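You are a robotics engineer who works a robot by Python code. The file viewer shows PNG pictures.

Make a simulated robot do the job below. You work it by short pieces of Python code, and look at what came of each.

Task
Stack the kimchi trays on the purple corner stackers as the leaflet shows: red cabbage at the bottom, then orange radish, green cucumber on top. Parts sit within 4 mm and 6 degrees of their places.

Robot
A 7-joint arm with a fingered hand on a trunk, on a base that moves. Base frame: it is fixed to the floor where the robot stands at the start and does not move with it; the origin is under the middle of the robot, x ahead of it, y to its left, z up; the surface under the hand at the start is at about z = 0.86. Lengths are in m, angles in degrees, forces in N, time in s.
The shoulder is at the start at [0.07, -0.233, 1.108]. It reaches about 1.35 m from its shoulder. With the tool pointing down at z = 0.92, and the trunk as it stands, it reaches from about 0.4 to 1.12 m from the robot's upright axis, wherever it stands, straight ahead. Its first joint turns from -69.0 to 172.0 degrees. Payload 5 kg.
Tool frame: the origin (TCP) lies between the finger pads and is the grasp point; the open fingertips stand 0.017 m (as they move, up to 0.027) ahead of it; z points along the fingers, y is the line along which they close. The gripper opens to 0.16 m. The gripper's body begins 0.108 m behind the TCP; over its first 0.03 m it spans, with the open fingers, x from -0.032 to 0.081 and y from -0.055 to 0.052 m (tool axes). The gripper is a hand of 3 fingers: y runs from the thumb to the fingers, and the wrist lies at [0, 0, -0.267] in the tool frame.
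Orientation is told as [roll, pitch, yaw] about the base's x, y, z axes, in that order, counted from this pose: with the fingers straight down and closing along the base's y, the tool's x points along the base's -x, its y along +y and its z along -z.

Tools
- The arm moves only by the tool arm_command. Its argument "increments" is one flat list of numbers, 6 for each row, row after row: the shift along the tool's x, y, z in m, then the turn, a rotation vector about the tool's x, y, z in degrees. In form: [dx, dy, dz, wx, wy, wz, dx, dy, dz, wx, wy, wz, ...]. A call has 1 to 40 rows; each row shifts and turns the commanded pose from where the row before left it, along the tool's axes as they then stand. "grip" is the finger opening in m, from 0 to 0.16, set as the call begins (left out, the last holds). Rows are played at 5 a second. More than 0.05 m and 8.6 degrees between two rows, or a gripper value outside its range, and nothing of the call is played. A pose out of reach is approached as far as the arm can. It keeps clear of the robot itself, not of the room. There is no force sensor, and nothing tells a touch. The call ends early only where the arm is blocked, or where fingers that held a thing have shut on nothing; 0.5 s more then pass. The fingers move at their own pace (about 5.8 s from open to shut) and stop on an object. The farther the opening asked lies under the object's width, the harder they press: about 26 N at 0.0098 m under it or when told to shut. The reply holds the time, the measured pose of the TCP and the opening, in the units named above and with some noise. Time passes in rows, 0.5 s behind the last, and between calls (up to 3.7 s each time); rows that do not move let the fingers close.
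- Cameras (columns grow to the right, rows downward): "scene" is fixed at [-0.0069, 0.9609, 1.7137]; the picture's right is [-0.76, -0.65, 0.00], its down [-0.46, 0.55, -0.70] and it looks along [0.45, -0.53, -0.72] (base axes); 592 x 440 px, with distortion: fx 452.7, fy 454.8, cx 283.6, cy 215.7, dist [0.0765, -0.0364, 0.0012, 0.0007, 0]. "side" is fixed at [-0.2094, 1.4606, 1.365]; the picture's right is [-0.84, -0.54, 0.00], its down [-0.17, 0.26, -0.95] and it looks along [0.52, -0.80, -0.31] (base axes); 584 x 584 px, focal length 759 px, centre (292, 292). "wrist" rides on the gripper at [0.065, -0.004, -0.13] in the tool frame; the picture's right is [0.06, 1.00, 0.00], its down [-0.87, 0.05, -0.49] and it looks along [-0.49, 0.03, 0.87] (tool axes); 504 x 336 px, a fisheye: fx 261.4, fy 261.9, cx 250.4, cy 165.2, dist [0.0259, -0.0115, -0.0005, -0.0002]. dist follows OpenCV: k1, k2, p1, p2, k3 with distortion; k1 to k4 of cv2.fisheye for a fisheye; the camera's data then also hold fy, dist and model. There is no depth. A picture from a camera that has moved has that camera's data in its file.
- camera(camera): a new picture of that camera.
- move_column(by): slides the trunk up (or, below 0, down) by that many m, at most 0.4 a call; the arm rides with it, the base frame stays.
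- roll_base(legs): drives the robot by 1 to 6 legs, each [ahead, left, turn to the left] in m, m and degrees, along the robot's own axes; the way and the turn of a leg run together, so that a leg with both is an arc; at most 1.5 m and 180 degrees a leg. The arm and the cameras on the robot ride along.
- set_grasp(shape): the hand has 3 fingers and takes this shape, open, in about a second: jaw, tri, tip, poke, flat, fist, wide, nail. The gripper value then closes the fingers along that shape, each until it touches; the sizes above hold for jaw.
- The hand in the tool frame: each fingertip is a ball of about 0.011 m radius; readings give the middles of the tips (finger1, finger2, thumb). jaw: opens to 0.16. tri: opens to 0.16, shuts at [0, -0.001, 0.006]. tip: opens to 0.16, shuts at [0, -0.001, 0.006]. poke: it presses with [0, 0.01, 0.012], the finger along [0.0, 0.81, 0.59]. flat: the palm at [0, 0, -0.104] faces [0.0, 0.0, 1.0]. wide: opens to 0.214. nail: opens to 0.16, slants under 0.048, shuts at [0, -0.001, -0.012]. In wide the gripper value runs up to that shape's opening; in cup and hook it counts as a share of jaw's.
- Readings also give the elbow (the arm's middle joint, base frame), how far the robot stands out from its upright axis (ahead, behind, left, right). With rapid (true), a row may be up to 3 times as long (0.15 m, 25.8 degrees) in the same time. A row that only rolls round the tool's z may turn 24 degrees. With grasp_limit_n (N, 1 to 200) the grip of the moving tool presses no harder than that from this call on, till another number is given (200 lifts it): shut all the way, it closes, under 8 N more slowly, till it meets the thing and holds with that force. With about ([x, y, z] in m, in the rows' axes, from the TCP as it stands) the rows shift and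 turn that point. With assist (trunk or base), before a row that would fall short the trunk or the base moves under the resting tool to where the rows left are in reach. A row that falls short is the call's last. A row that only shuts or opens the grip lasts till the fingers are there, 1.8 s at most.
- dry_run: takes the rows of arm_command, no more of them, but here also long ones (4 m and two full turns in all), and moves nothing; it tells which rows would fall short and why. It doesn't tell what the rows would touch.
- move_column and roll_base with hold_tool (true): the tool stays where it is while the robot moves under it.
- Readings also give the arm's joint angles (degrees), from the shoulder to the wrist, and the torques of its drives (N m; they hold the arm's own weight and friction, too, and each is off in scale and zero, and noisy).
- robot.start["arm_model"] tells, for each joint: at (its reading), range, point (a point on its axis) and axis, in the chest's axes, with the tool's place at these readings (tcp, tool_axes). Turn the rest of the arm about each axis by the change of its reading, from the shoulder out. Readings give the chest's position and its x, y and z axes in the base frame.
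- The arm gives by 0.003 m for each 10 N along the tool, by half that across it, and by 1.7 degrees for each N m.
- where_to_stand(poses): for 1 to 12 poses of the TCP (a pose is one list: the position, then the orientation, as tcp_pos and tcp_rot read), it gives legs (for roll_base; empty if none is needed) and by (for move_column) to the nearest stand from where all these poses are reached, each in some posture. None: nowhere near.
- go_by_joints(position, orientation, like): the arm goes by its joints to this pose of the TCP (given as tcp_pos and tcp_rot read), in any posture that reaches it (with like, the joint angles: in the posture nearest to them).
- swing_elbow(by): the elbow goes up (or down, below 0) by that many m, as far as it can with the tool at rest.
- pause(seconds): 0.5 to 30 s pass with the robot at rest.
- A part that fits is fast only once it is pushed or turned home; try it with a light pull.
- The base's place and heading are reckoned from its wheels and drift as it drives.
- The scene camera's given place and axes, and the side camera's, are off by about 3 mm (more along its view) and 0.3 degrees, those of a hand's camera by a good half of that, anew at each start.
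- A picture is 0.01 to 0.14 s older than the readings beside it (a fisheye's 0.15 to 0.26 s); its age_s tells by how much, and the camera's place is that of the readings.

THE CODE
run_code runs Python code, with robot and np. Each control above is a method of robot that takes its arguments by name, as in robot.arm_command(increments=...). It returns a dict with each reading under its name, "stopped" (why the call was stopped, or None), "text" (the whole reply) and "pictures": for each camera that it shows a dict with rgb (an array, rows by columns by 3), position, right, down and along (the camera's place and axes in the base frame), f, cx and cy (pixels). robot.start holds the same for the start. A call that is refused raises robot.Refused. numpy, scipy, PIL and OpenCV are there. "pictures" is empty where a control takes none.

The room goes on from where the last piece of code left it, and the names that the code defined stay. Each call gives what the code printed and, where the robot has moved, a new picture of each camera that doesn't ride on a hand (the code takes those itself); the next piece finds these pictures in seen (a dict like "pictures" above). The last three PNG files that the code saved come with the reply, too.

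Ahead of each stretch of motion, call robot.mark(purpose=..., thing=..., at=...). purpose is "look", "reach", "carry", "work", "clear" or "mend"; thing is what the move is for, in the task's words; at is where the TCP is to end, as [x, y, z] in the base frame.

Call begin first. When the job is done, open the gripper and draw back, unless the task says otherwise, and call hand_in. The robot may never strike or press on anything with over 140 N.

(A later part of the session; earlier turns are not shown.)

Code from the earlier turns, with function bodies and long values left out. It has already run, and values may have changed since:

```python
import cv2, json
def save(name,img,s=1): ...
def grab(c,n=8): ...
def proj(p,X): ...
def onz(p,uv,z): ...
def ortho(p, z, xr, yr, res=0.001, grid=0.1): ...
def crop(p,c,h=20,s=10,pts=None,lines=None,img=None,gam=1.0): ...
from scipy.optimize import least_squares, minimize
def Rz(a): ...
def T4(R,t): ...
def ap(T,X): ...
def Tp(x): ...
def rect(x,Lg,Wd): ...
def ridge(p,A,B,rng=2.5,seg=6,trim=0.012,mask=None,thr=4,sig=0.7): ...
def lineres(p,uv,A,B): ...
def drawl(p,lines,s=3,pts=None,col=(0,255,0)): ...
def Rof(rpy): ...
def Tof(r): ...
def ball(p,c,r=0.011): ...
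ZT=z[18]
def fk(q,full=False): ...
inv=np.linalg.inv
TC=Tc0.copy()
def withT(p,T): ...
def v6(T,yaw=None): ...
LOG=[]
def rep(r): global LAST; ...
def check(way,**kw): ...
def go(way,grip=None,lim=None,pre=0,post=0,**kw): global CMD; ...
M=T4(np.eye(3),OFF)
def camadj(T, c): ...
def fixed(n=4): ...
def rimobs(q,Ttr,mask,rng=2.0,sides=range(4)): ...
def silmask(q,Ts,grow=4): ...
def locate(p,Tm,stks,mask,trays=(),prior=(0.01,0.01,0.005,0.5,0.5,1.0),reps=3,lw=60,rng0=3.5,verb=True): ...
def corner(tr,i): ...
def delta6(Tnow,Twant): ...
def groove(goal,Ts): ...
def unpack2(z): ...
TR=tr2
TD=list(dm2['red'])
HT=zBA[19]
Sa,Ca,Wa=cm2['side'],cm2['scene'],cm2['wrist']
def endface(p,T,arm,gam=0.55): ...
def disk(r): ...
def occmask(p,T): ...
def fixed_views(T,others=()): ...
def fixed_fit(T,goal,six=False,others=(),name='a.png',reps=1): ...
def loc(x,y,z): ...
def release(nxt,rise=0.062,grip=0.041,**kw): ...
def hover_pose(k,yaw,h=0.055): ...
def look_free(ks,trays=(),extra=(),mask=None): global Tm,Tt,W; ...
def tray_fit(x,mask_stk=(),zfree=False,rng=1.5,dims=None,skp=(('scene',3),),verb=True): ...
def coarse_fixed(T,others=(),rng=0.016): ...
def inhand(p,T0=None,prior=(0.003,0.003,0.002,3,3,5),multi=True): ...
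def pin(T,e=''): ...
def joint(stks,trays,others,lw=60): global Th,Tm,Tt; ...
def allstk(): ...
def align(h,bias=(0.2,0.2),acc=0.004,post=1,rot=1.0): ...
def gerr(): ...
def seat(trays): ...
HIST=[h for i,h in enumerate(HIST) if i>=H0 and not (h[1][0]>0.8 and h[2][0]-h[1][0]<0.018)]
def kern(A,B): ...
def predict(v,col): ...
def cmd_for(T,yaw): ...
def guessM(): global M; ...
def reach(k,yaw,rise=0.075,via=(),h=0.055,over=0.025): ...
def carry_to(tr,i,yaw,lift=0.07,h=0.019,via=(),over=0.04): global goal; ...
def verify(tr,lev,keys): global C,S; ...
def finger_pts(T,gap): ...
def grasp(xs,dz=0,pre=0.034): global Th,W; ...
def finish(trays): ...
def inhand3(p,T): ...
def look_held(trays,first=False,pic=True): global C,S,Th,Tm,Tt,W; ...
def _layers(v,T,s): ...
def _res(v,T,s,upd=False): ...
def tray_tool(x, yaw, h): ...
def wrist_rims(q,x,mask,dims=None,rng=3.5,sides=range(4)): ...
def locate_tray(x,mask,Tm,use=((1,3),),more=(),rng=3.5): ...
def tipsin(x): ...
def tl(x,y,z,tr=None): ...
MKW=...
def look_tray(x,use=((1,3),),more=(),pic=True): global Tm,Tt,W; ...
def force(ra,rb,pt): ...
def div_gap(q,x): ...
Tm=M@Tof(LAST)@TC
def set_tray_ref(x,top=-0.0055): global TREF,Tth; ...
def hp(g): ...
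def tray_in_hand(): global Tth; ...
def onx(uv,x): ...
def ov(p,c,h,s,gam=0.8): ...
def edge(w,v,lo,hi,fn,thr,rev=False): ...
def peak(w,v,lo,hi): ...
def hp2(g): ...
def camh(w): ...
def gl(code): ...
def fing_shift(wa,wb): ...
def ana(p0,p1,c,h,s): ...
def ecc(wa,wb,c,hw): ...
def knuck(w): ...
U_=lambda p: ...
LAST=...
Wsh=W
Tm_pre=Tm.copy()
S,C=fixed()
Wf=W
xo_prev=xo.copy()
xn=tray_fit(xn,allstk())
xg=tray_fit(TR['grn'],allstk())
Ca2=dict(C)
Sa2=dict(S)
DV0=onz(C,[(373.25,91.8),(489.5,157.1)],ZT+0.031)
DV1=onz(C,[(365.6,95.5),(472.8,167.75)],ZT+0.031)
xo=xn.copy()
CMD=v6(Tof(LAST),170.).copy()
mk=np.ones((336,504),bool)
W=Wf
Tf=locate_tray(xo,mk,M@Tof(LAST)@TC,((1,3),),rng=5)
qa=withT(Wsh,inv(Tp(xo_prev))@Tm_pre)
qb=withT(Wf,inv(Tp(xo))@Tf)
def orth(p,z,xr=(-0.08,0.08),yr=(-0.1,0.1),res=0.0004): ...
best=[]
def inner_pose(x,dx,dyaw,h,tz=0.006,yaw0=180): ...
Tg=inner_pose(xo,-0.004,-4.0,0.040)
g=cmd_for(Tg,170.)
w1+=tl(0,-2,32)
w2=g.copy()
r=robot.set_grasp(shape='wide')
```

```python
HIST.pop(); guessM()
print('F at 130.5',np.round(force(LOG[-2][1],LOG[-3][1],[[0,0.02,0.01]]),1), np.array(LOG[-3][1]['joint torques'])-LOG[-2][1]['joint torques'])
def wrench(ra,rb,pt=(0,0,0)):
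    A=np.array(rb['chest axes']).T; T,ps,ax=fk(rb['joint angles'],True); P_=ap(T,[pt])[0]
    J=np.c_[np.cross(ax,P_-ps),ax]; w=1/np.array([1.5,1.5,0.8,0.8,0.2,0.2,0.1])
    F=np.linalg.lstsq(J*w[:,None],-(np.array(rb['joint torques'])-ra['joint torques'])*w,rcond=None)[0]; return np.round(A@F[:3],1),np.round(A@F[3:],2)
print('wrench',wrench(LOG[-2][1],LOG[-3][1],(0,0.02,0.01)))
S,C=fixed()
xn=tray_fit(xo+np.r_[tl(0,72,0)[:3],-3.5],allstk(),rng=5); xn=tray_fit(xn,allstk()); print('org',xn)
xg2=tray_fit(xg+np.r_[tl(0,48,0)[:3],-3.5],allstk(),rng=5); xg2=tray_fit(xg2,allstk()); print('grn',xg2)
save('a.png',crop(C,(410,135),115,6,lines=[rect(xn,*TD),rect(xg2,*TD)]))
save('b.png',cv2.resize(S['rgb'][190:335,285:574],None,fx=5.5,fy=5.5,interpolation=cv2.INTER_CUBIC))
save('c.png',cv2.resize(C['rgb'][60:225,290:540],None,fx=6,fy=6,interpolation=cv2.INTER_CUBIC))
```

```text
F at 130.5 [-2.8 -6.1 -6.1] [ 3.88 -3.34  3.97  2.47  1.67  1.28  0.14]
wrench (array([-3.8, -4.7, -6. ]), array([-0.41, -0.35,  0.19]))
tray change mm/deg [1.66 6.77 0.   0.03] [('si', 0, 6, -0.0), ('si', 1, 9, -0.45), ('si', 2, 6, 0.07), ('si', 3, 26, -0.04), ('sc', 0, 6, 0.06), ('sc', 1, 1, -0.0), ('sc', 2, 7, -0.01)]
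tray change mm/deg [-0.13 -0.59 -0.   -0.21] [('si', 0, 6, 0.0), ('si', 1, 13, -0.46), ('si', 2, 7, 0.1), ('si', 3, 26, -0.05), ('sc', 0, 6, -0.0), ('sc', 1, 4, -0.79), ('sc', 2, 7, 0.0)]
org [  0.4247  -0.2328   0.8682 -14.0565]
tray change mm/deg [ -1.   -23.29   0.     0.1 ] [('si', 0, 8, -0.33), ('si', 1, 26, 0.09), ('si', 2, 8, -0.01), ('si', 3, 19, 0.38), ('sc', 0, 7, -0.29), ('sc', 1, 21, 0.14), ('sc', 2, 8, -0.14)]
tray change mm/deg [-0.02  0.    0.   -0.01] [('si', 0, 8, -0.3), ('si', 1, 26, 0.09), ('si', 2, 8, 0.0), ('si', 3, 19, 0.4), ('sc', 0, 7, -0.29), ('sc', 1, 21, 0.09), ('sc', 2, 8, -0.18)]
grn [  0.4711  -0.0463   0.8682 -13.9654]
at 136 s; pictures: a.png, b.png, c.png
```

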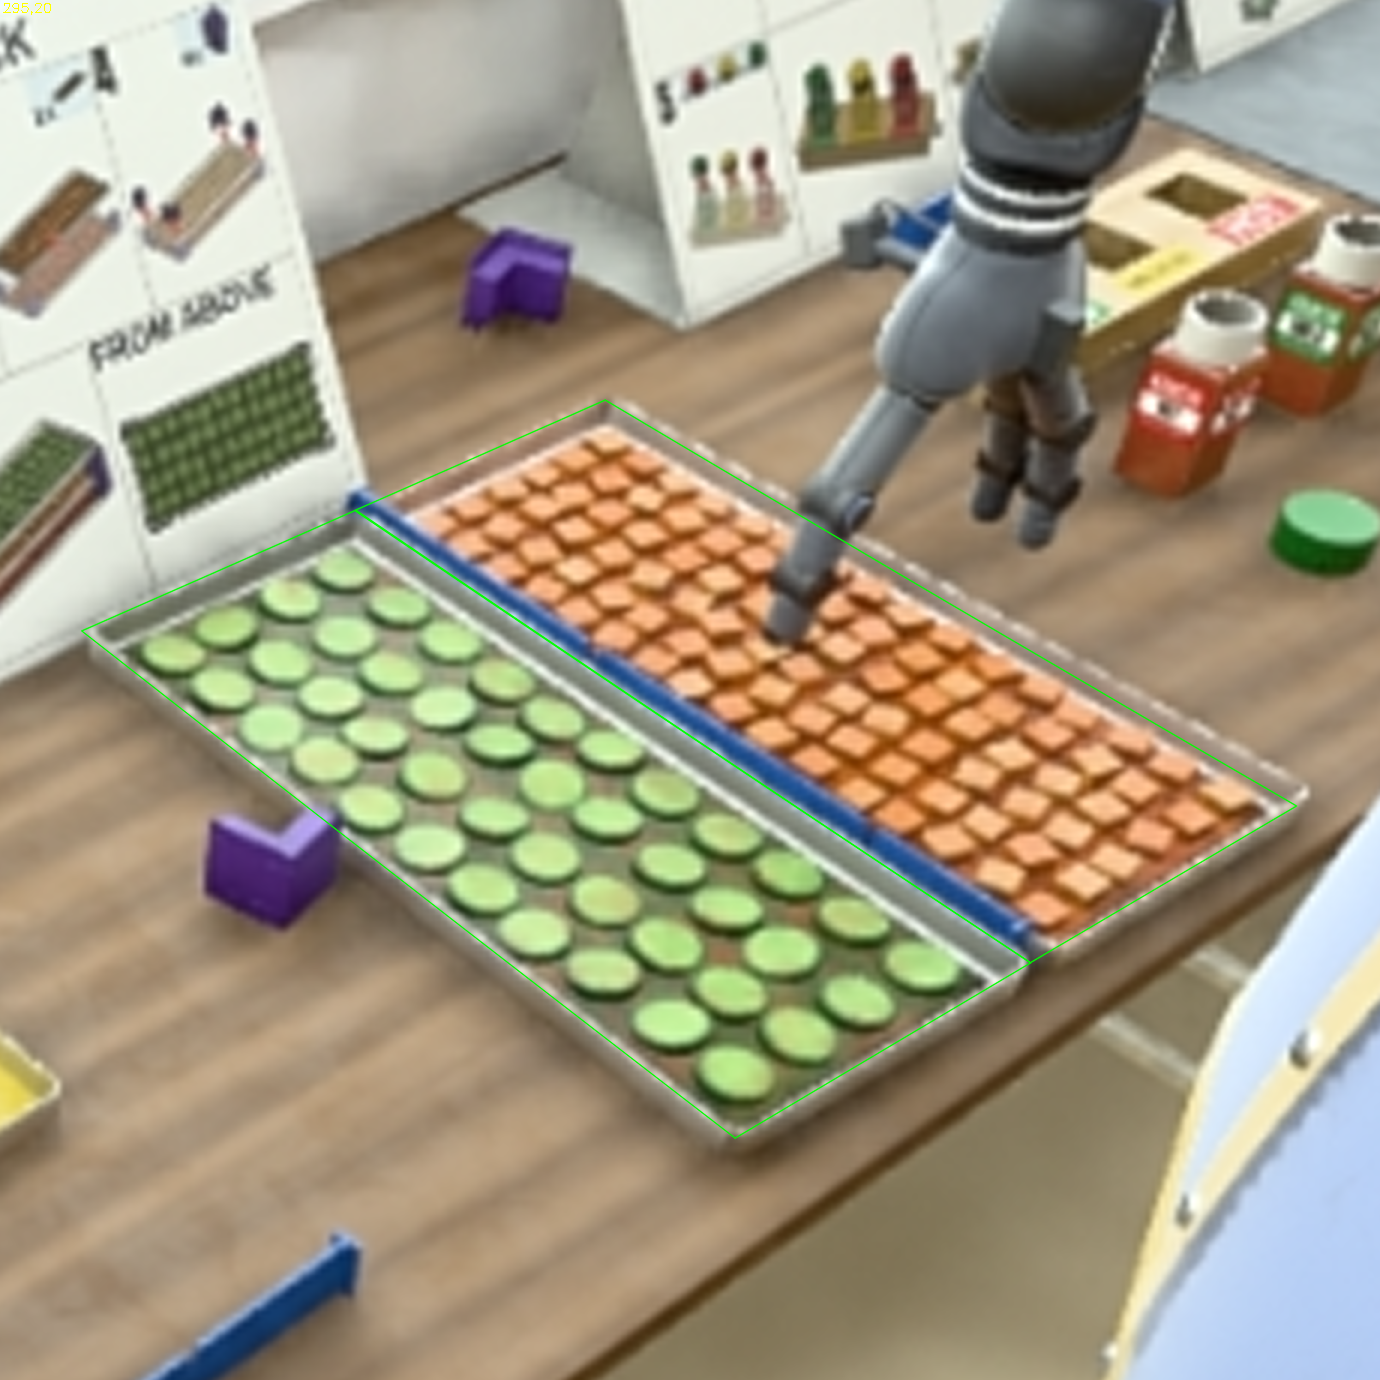

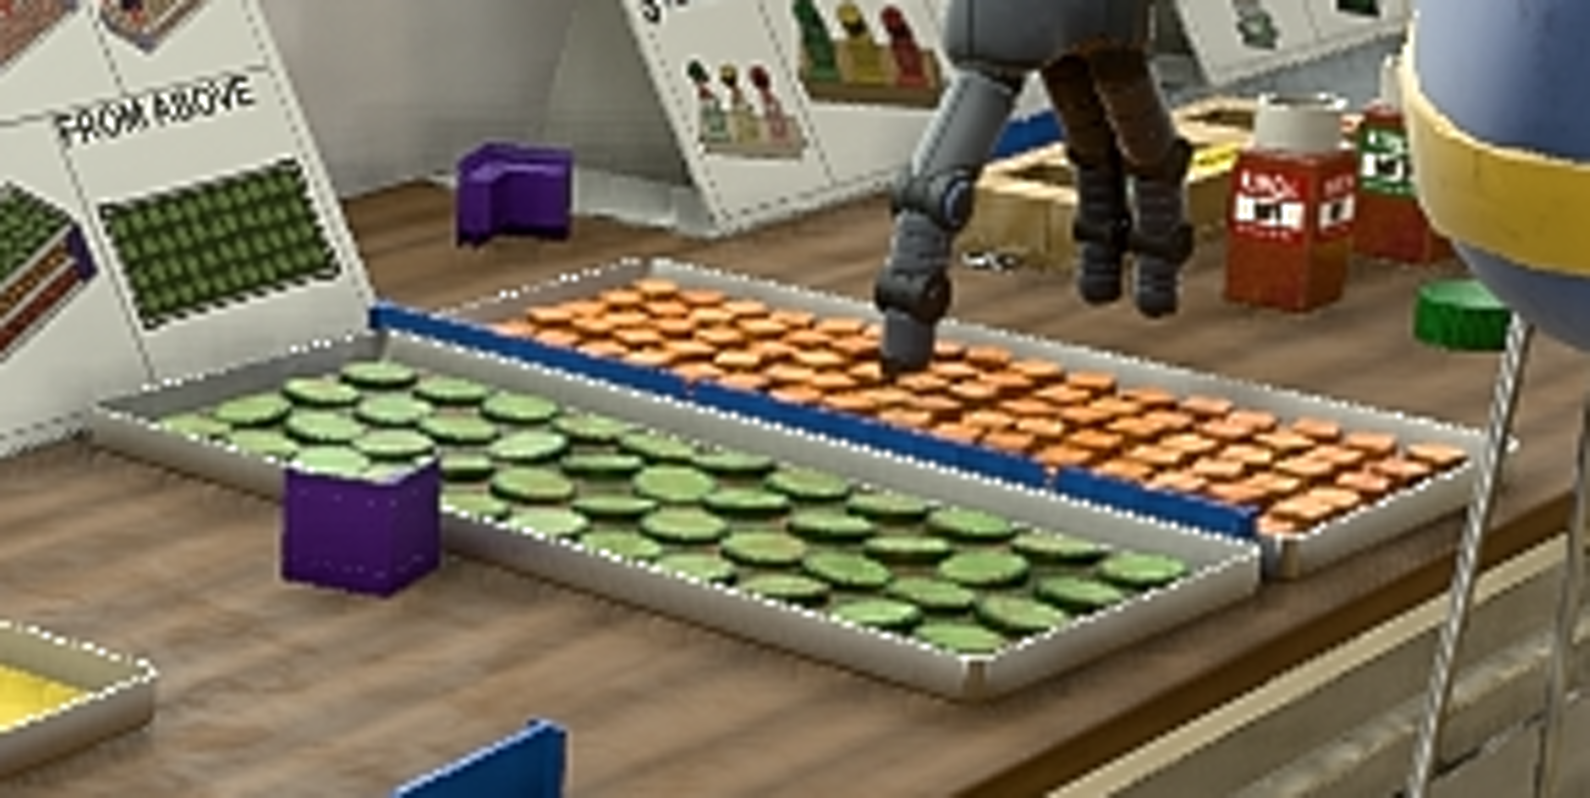

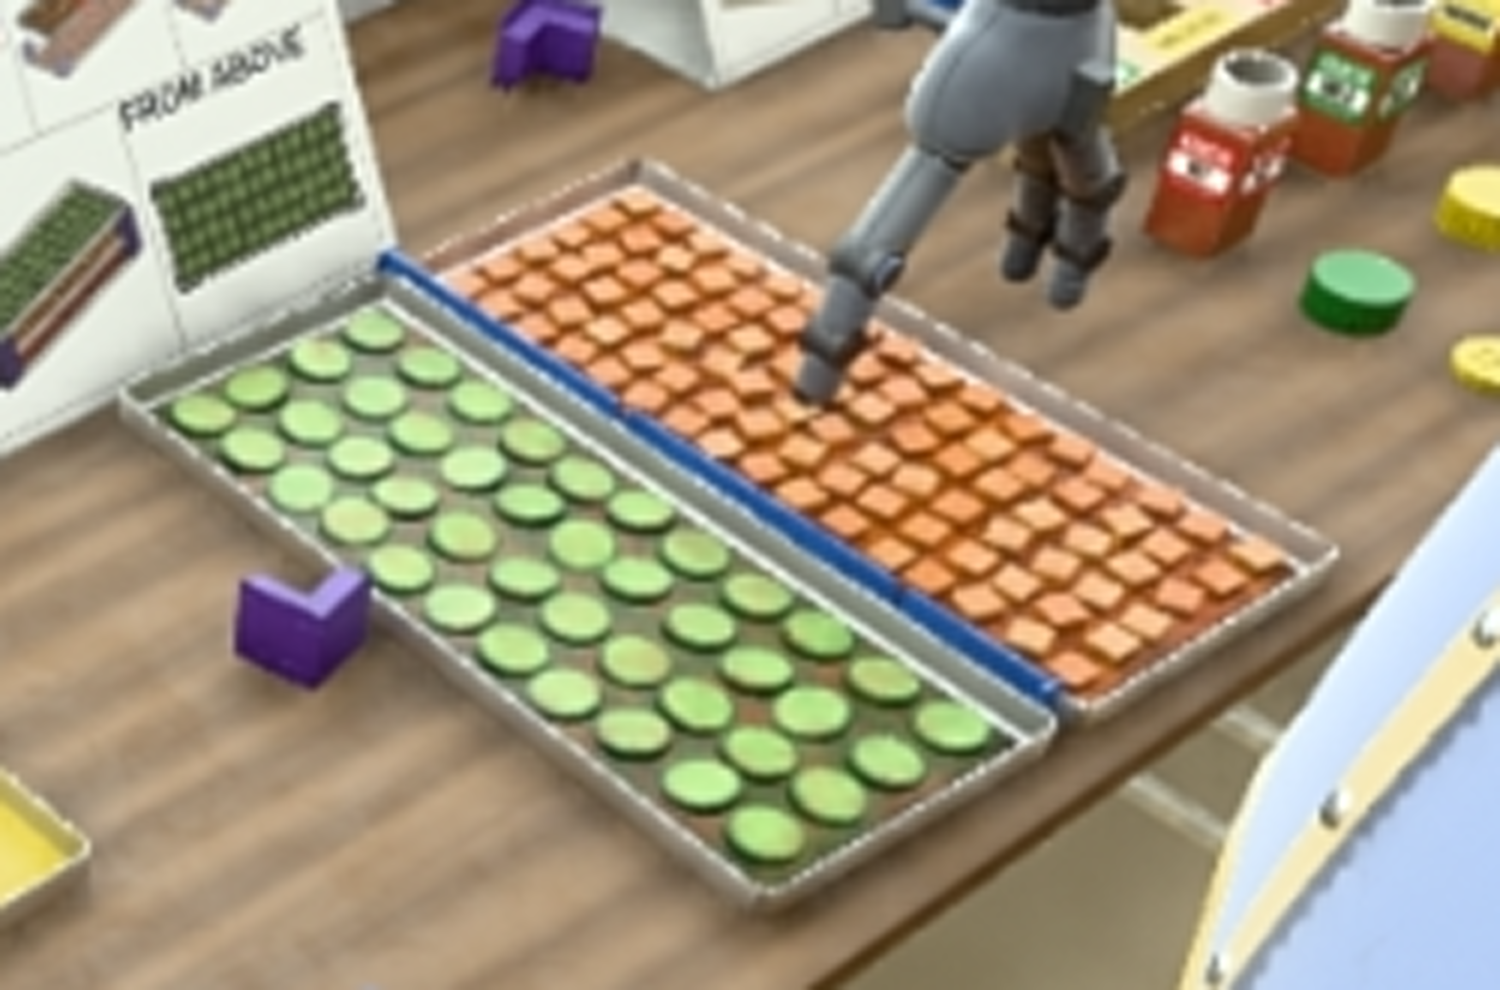

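```python
xn2=tray_fit(xn+np.r_[tl(0,-13,0,xn)[:3],0],allstk(),skp=(('scene',3),('side',3)),rng=2); xn2=tray_fit(xn2,allstk(),skp=(('scene',3),('side',3))); print(xn2)
xo=xn2.copy(); xg=xg2.copy(); TR['org']=xo.copy(); TR['grn']=xg.copy()
CMD=CMD+[0.0015,0,-0.003,-0.5,0.2,-0.25]
X=look_tray(xo)
Tg=inner_pose(xo,-0.004,-4.0,0.034)
g=cmd_for(Tg,170.); print(g,CMD)
w1=g.copy(); w1[2]=CMD[2]; w1+=tl(0,-8,0)
robot.mark(purpose='reach',thing='orange radish tray',at=g[:3].tolist())
ref=go([w1,g],post=1,blend=0.01)
X=look_tray(xo)
qa=withT(W,inv(Tp(xo))@Tm); im=orth(qa,-0.0053)
im=cv2.resize(im,None,fx=2,fy=2,interpolation=cv2.INTER_CUBIC)
for t_ in X: cv2.circle(im,(int(500-t_[1]*5000),int(400-t_[0]*5000)),55,(0,255,0),1)
for y_ in (-0.0954,0.0954): cv2.line(im,(int(500-y_*5000),0),(int(500-y_*5000),800),(0,255,255),1)
save('a.png',im)
```

```text
tray change mm/deg [ 1.26  3.95 -0.    1.59] [('si', 0, 5, 0.01), ('si', 1, 25, 0.09), ('si', 2, 6, 0.08), ('sc', 0, 6, 0.05), ('sc', 1, 19, -0.08), ('sc', 2, 7, -0.01)]
tray change mm/deg [-0.01 -0.   -0.    0.  ] [('si', 0, 5, 0.0), ('si', 1, 25, 0.09), ('si', 2, 6, 0.09), ('sc', 0, 6, 0.05), ('sc', 1, 19, -0.09), ('sc', 2, 7, -0.0)]
[  0.4228  -0.2414   0.8682 -12.4684]
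rims [(1, 51, 0.01), (3, 21, -0.0)]
map - tcp reading [  6.86 -17.98 -10.75   0.     0.03  -0.16]
tips in tray frame (z over its bottom) mm [[12.9, -152.6, 34.2], [-18.3, -152.5, 35.4], [2.9, 14.6, 38.5]]
[  0.4124  -0.2252   0.8973   0.       0.     163.6575] [  0.4018  -0.2938   0.8999  -0.5      0.2    165.5254]
6 rows t 137.3 stop None tcp [  0.4125  -0.225    0.8992   0.2      0.1    163.8   ] err mm/deg [0.08 0.22 1.94 0.2  0.1  0.14] gap 0.1443
  q [87.4, 99.7, -114.9, 117.2, -65.2, -12.4, -136.0] tq [9.58, 2.76, 14.23, 3.01, -0.15, 0.1, -0.36] elbow [0.0776, -0.4144, 1.4466] trunk [-0.85, 0.09]
  tips [[0.0153, 0.0819, 0.0074], [-0.0159, 0.0829, 0.0061], [-0.0005, -0.0849, 0.0045]]
rims [(1, 45, 0.02), (3, 43, -0.01)]
map - tcp reading [  7.38 -19.79  -8.8   -0.     0.04  -0.25]
tips in tray frame (z over its bottom) mm [[7.5, -86.7, 34.6], [-23.7, -85.5, 35.9], [3.3, 80.8, 36.9]]
at 137 s; pictures: scene, side, c.png, a.png
```

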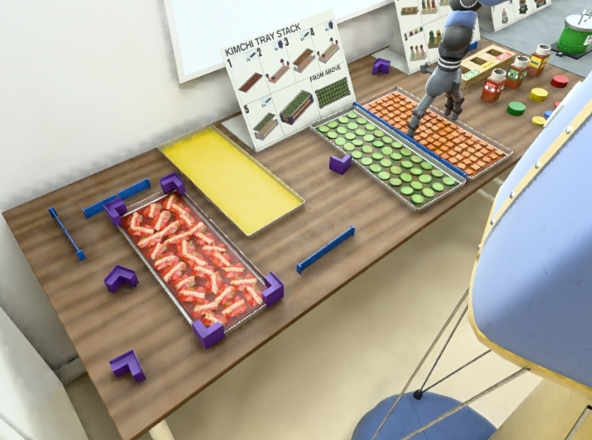

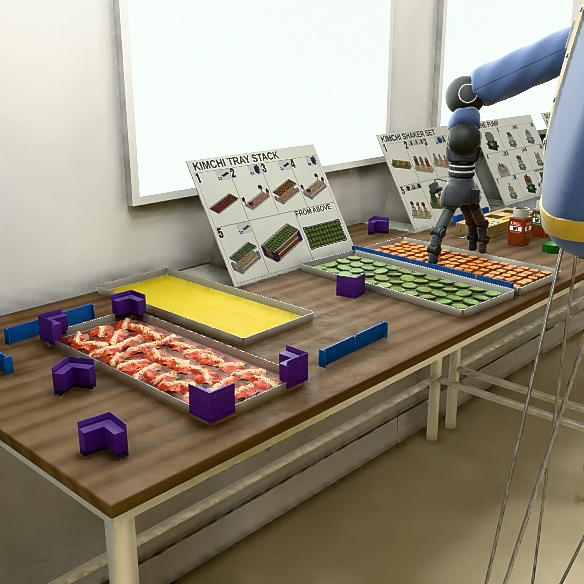

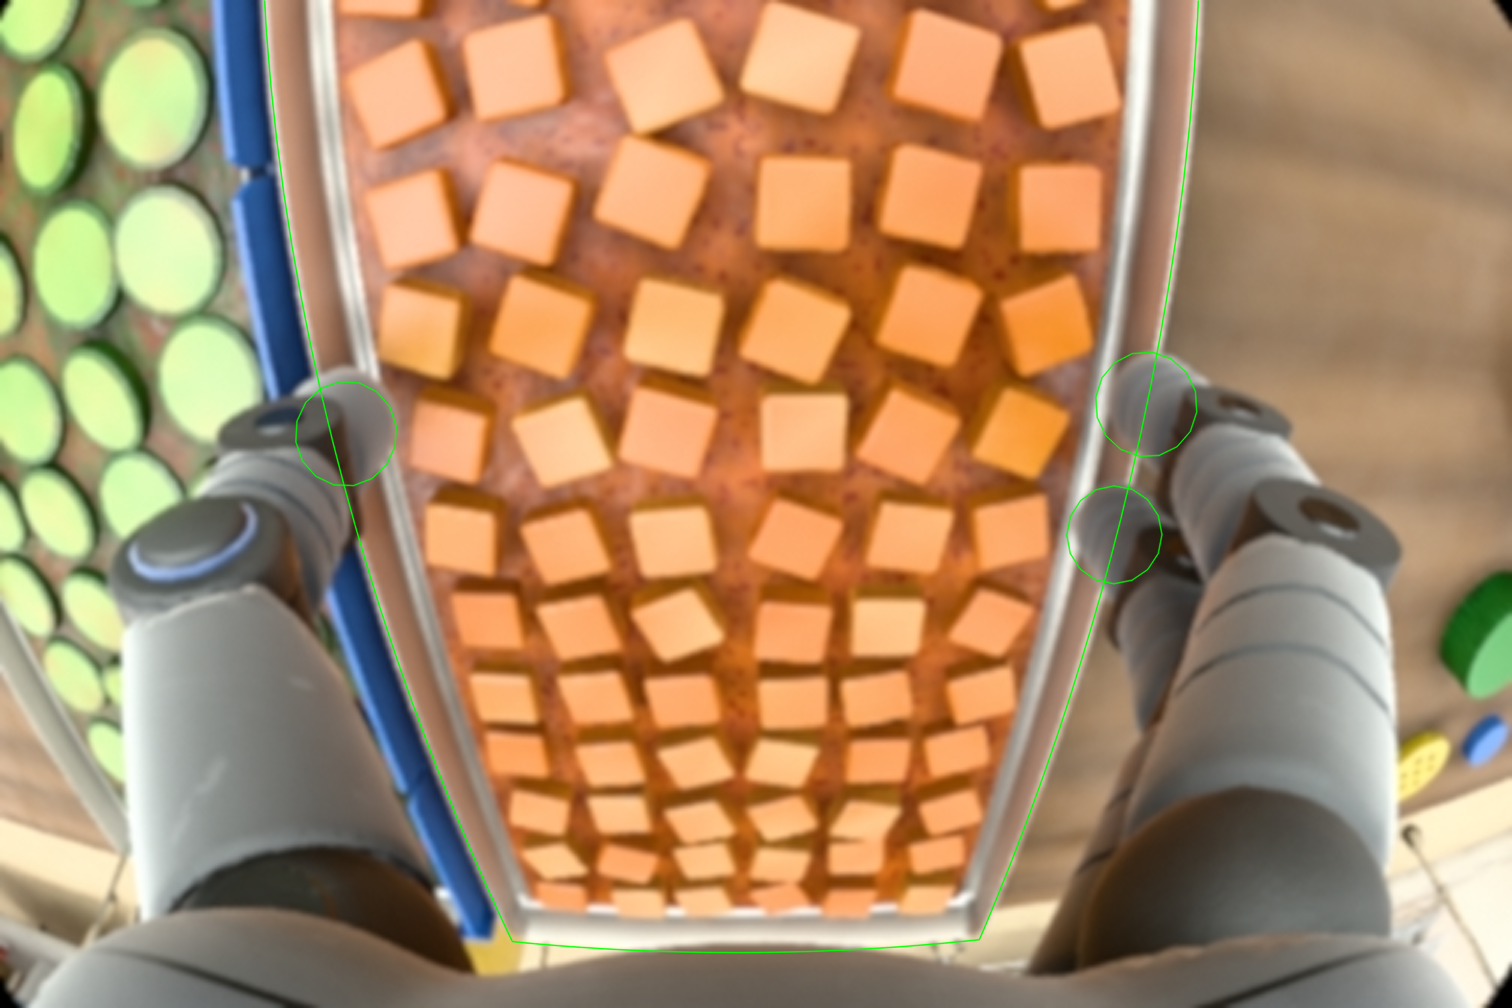

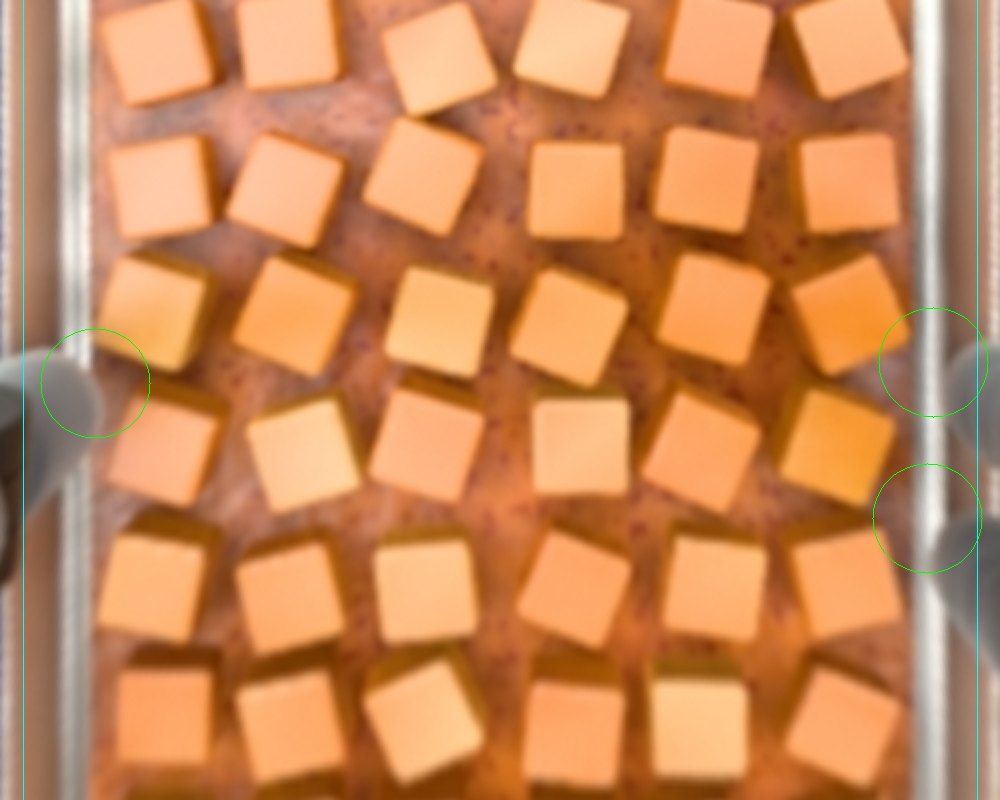

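```python
CMD=CMD+[0,0,0,0.15,0.15,0]
g=CMD+tl(-2.5,2.8,-18); g[3:5]=0
robot.mark(purpose='reach',thing='orange radish tray',at=g[:3].tolist())
w1=g+[0,0,0.012,0,0,0]
ref0=ref
r=go([w1,g],grip=0.149,acc=0.003,post=1,blend=0.004); print('F',np.round(force(ref0,r,[[0,0,0]]),1),wrench(ref0,r))
X=look_tray(xo)
```

```text
6 rows t 139.0 stop None tcp [  0.4112  -0.2215   0.8947   0.1      0.5    163.8   ] err mm/deg [ 0.62  0.45 15.44  0.1   0.5   0.14] gap 0.1493
  q [86.5, 99.2, -115.2, 117.0, -63.7, -12.8, -136.1] tq [-1.03, 0.86, 3.03, -0.41, 0.29, 0.67, -0.23] elbow [0.0832, -0.4116, 1.449] trunk [-0.85, 0.09]
  tips [[0.0139, 0.0874, 0.0058], [-0.0151, 0.0855, 0.0055], [0.0, -0.0861, 0.0047]]
F [-0.7 -1.8 32.8] (array([-3.6,  0.5, 33.4]), array([-0.64, -0.98,  0.13]))
rims [(1, 9, 0.14), (3, 51, 0.03)]
map - tcp reading [  7.29 -18.65  -5.38  -0.05   0.25  -0.28]
tips in tray frame (z over its bottom) mm [[3.3, -87.8, 35.1], [-25.4, -83.9, 35.0], [1.6, 86.2, 35.9]]
at 139 s; pictures: scene, side, c.png
```

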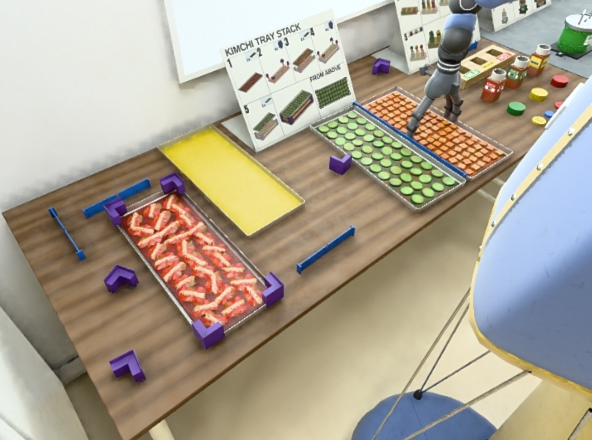

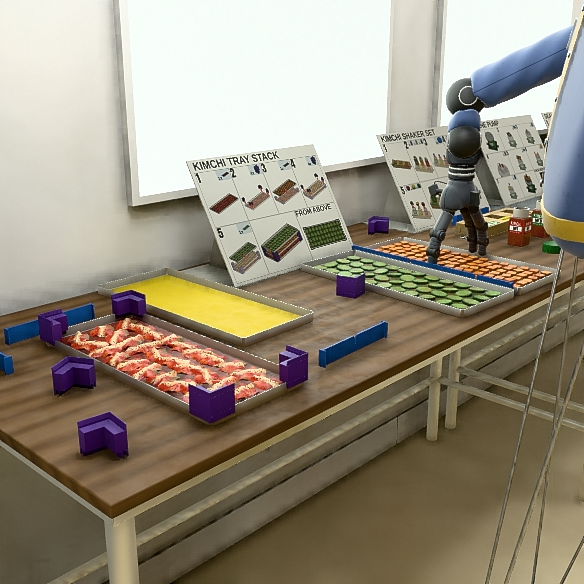

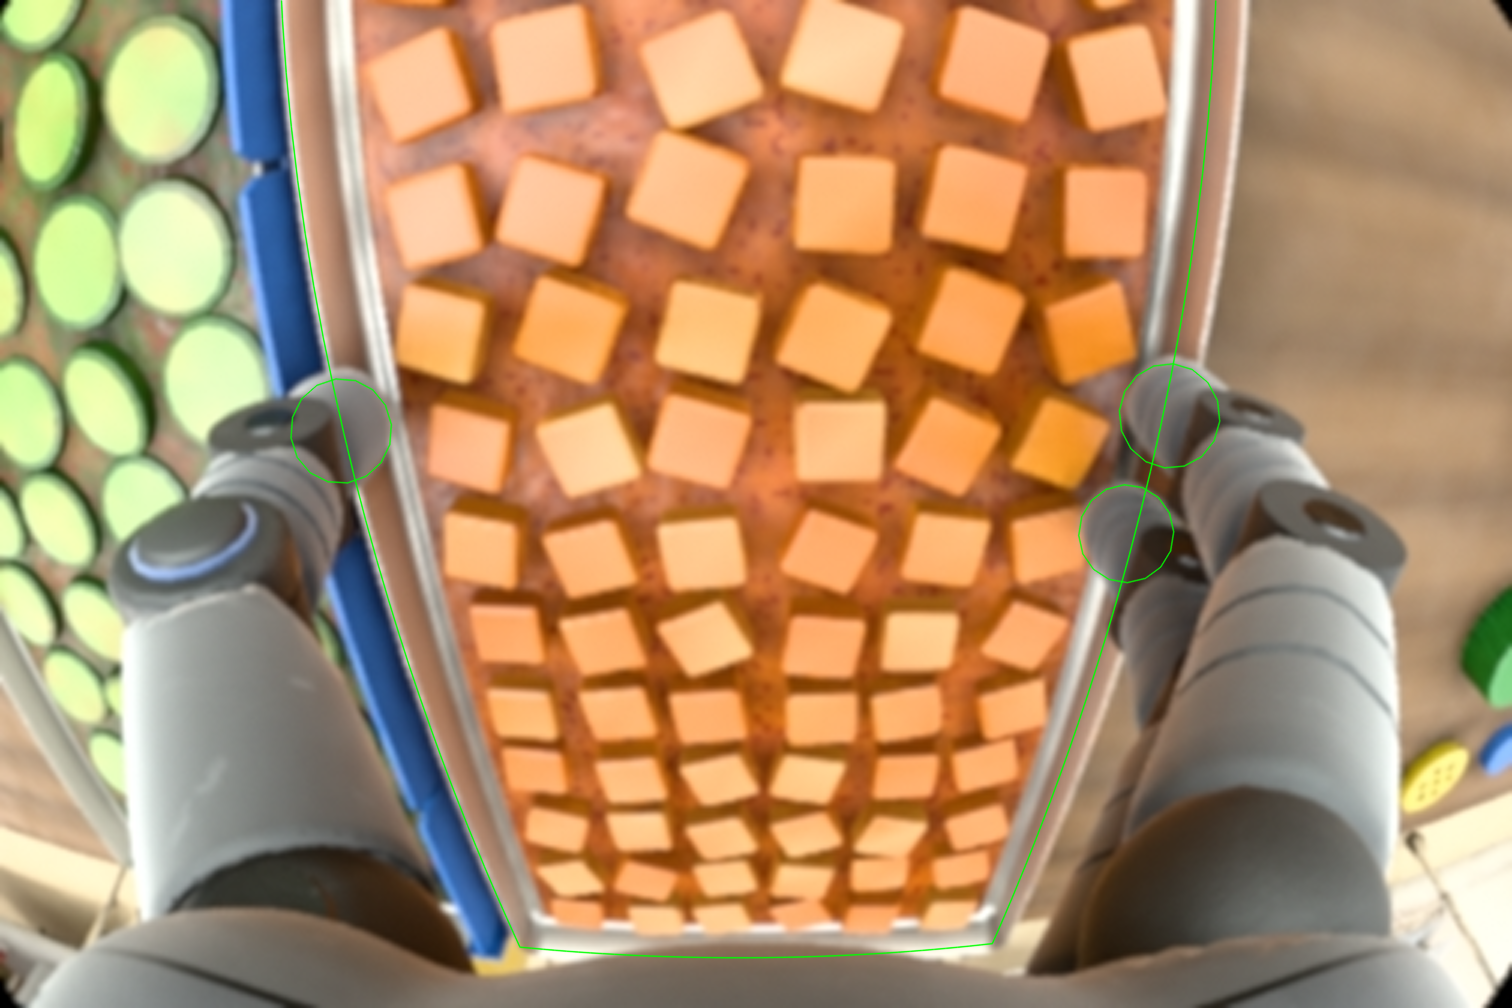

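```python
HIST.pop(); guessM()
Wp_=W; rp_=LAST
def fitcam(x,Tm,mask=None,sides=(1,3),rng=3.5,sp=(0.003,0.01,0.01,0.15,0.15,0.5)):
    T0=Tm; l=rect(x,*TD)
    for k in range(3):
        q=withT(W,Tm); ob=[(i,ridge(q,l[i],l[i+1],rng=rng if k==0 else 1.3,mask=MKW if mask is None else mask,sig=0.9,thr=1.5)) for i in sides]
        f=lambda c:np.r_[np.concatenate([lineres(withT(W,camadj(T0,c)),uv,l[i],l[i+1]) for i,uv in ob])/0.3,c/np.array(sp)]
        c=least_squares(f,np.zeros(6),loss='soft_l1',x_scale=[1e-3]*3+[.3]*3).x; Tm=camadj(T0,c)
    print('rims',[(i,len(uv)) for i,uv in ob],np.round(c*[1e3,1e3,1e3,1,1,1],2)); return Tm
T0_=M@Tof(LAST)@TC; T0_[:3,3]+=tl(0,2.5,-1.5)[:3]
Tm=fitcam(xo,T0_,rng=4); Tt=Tm@inv(TC); X=tipsin(xo); print(v6(Tt,164)-v6(Tof(LAST),164))
q=withT(W,Tm); save('c.png',drawl(q,[rect(xo,*TD)]+[ball(q,t) for t in ap(Tt,np.array(LAST['fingertips']))],3))
S,C=fixed(); tips=ap(Tt,np.array(LAST['fingertips']))
save('b.png',np.vstack([np.hstack([ov(S,proj(S,tips[2:])[0],20,16),ov(S,proj(S,tips[:2]).mean(0),20,16,0.6)]),np.hstack([ov(C,proj(C,tips[2:])[0],20,16),ov(C,proj(C,tips[:2]).mean(0),20,16)])]))
```

```text
rims [(1, 43), (3, 49)] [ 0.    0.13 -0.02 -0.01 -0.06  0.1 ]
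tips in tray frame (z over its bottom) mm [[3.4, -84.4, 29.7], [-25.4, -80.5, 29.7], [1.3, 89.7, 30.3]]
[ 0.0079 -0.0153 -0.0109 -0.0047  0.0579 -0.1493]
at 139 s; pictures: c.png, b.png
```

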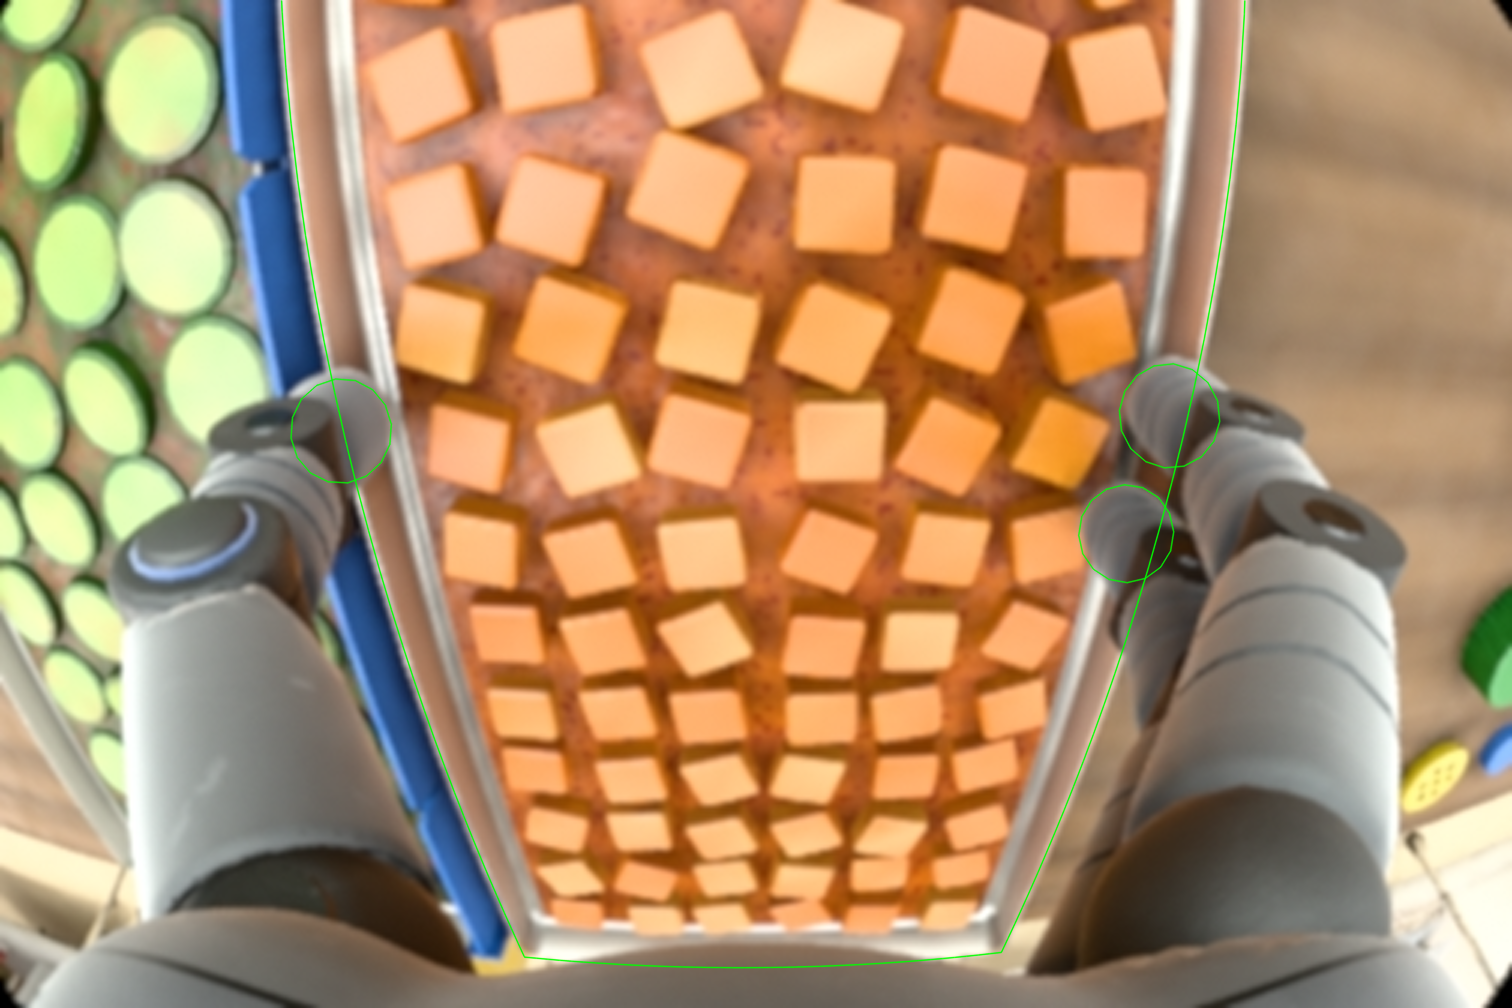

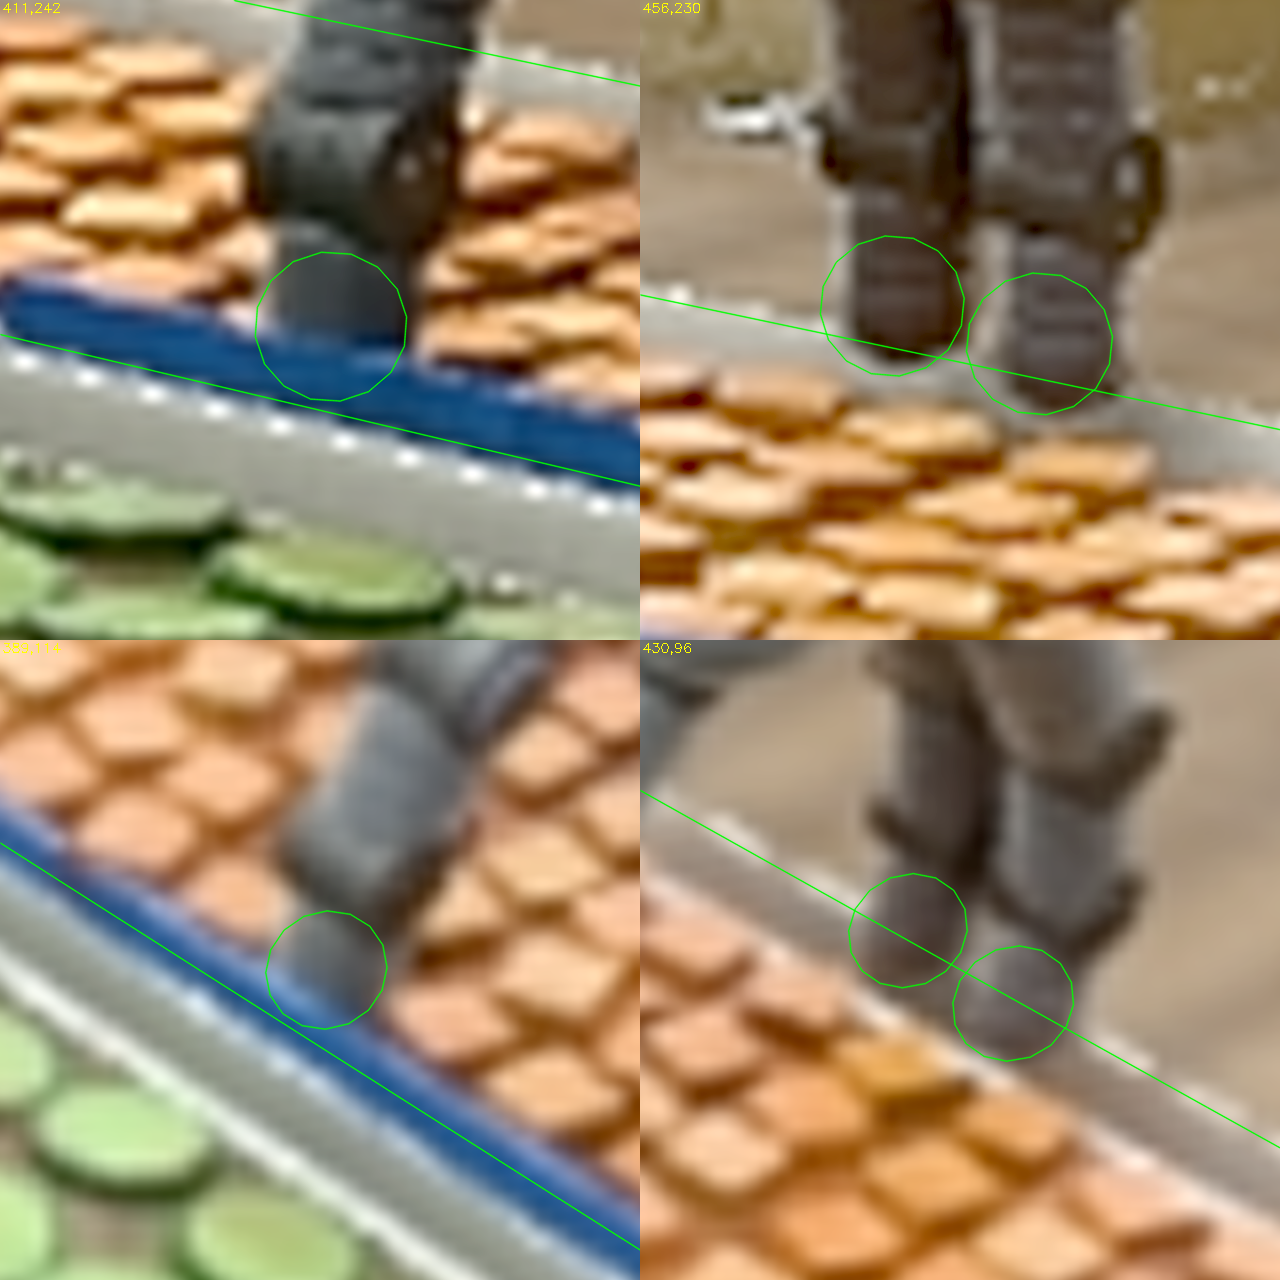

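```python
set_tray_ref(xo)
g=CMD+tl(0,-12,4)
robot.mark(purpose='mend',thing='orange radish tray',at=(CMD+tl(0,-48,4))[:3].tolist())
r=go([g],acc=0.003,post=1); print('F',np.round(force(ref0,r,[[0,0,0]]),1),wrench(ref0,r))
W=grab('wrist',3); s=tray_in_hand()
save('a.png',np.vstack([Wp_['rgb'],W['rgb']]),2)
```

```text
250 points
5 rows t 140.5 stop None tcp [  0.4093  -0.229    0.8947   1.       0.3    163.9   ] err mm/deg [ 1.31  4.66 11.44  1.    0.3   0.24] gap 0.1468
  q [86.0, 99.5, -114.7, 116.6, -64.2, -12.9, -136.6] tq [0.98, 7.03, 5.57, -4.74, -1.93, -1.84, -0.28] elbow [0.0793, -0.4118, 1.4499] trunk [-0.85, 0.09]
  tips [[0.0152, 0.0836, 0.0075], [-0.0148, 0.0811, 0.0064], [0.0004, -0.09, 0.0028]]
F [ 0.9  9.5 21.7] (array([-0.1, 11.4, 21.7]), array([-0.58, -0.32,  0.08]))
tray slip in hand mm/deg [ 0.32  9.18 -0.31  1.32 -0.22 -0.06] med px 0.13
at 140 s; pictures: scene, side, a.png
```

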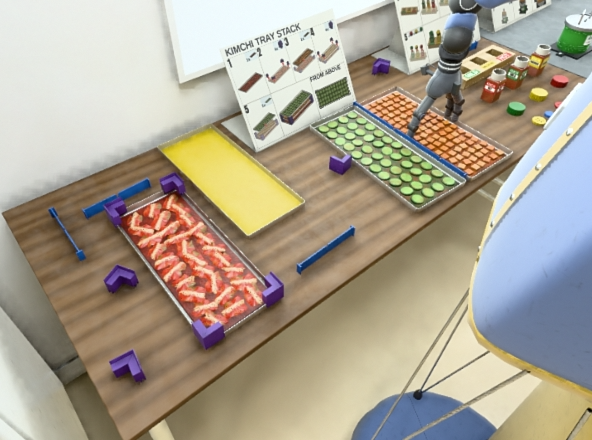

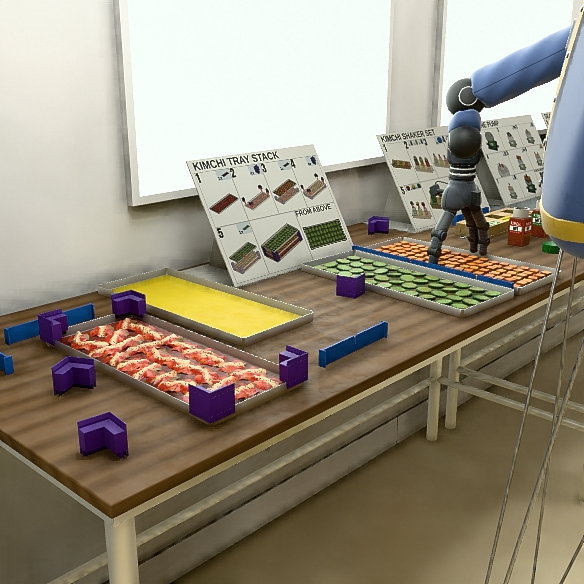

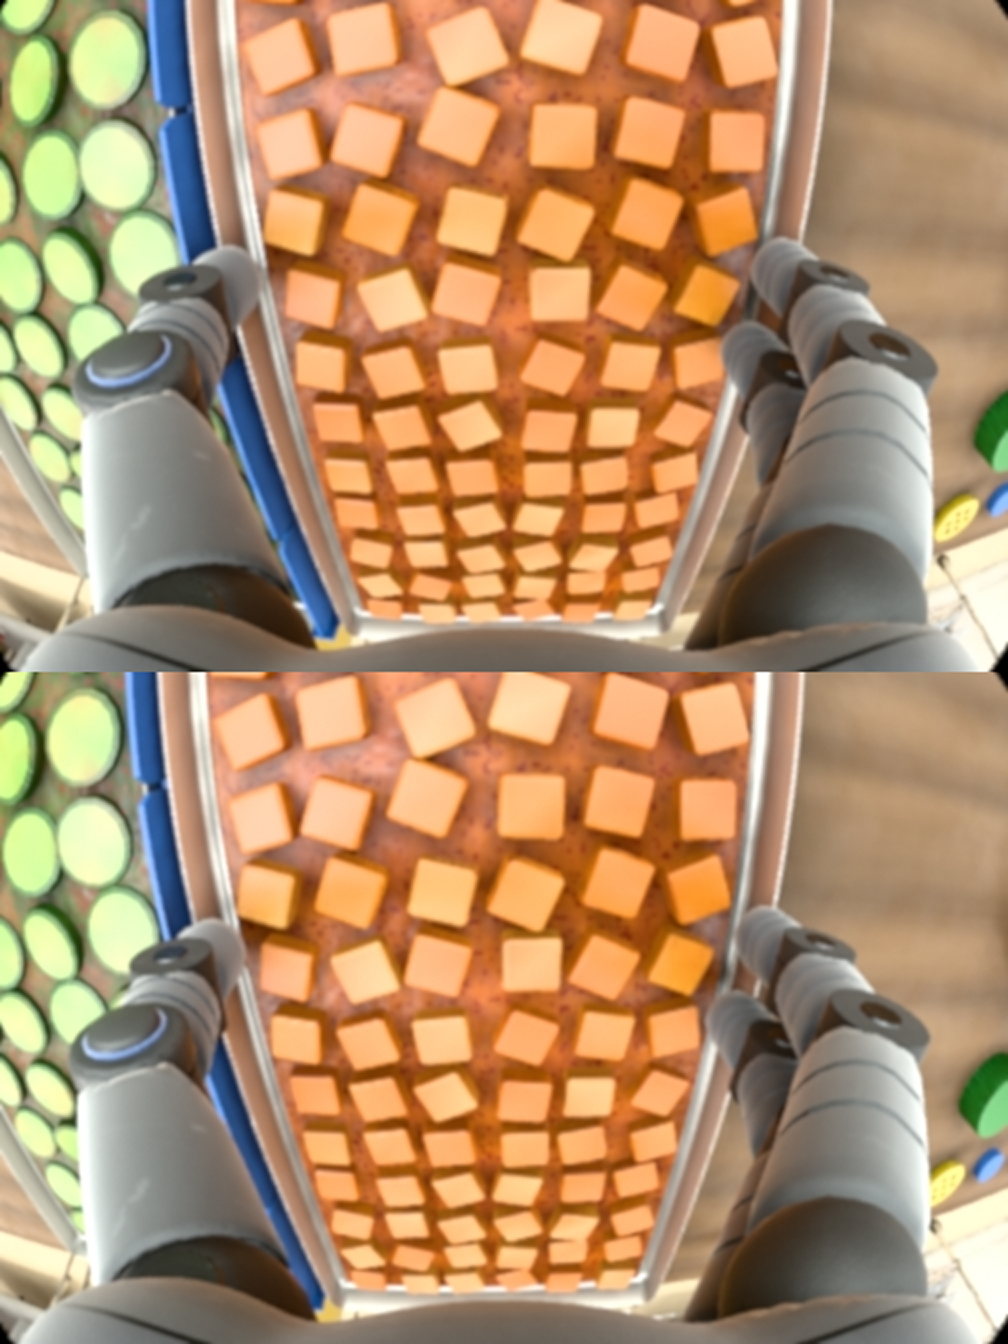

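```python
S,C=fixed()
xo=tray_fit(xo,allstk(),skp=(('scene',3),('side',3))); print(xo)
Cm=dict(C); Cm['rgb']=C['rgb']
save('a.png',ortho(C,ZT+0.002,(0.0,0.9),(-0.75,0.25),0.0008))
print('leaflet corner',ap(inv(Tp(xo)),[[0.685,-0.236,ZT],[0.833,-0.26,1.118],[0.64,-0.507,ZT]]))
```

```text
tray change mm/deg [-0.3  -0.81 -0.   -0.04] [('si', 0, 5, 0.0), ('si', 1, 21, 0.11), ('si', 2, 6, 0.04), ('sc', 0, 6, 0.05), ('sc', 1, 18, -0.06), ('sc', 2, 7, -0.0)]
[  0.4225  -0.2422   0.8682 -12.5134]
leaflet corner [[ 0.2549  0.063  -0.0195]
 [ 0.4046  0.0716  0.2498]
 [ 0.2697 -0.2113 -0.0195]]
at 140 s; pictures: a.png
```

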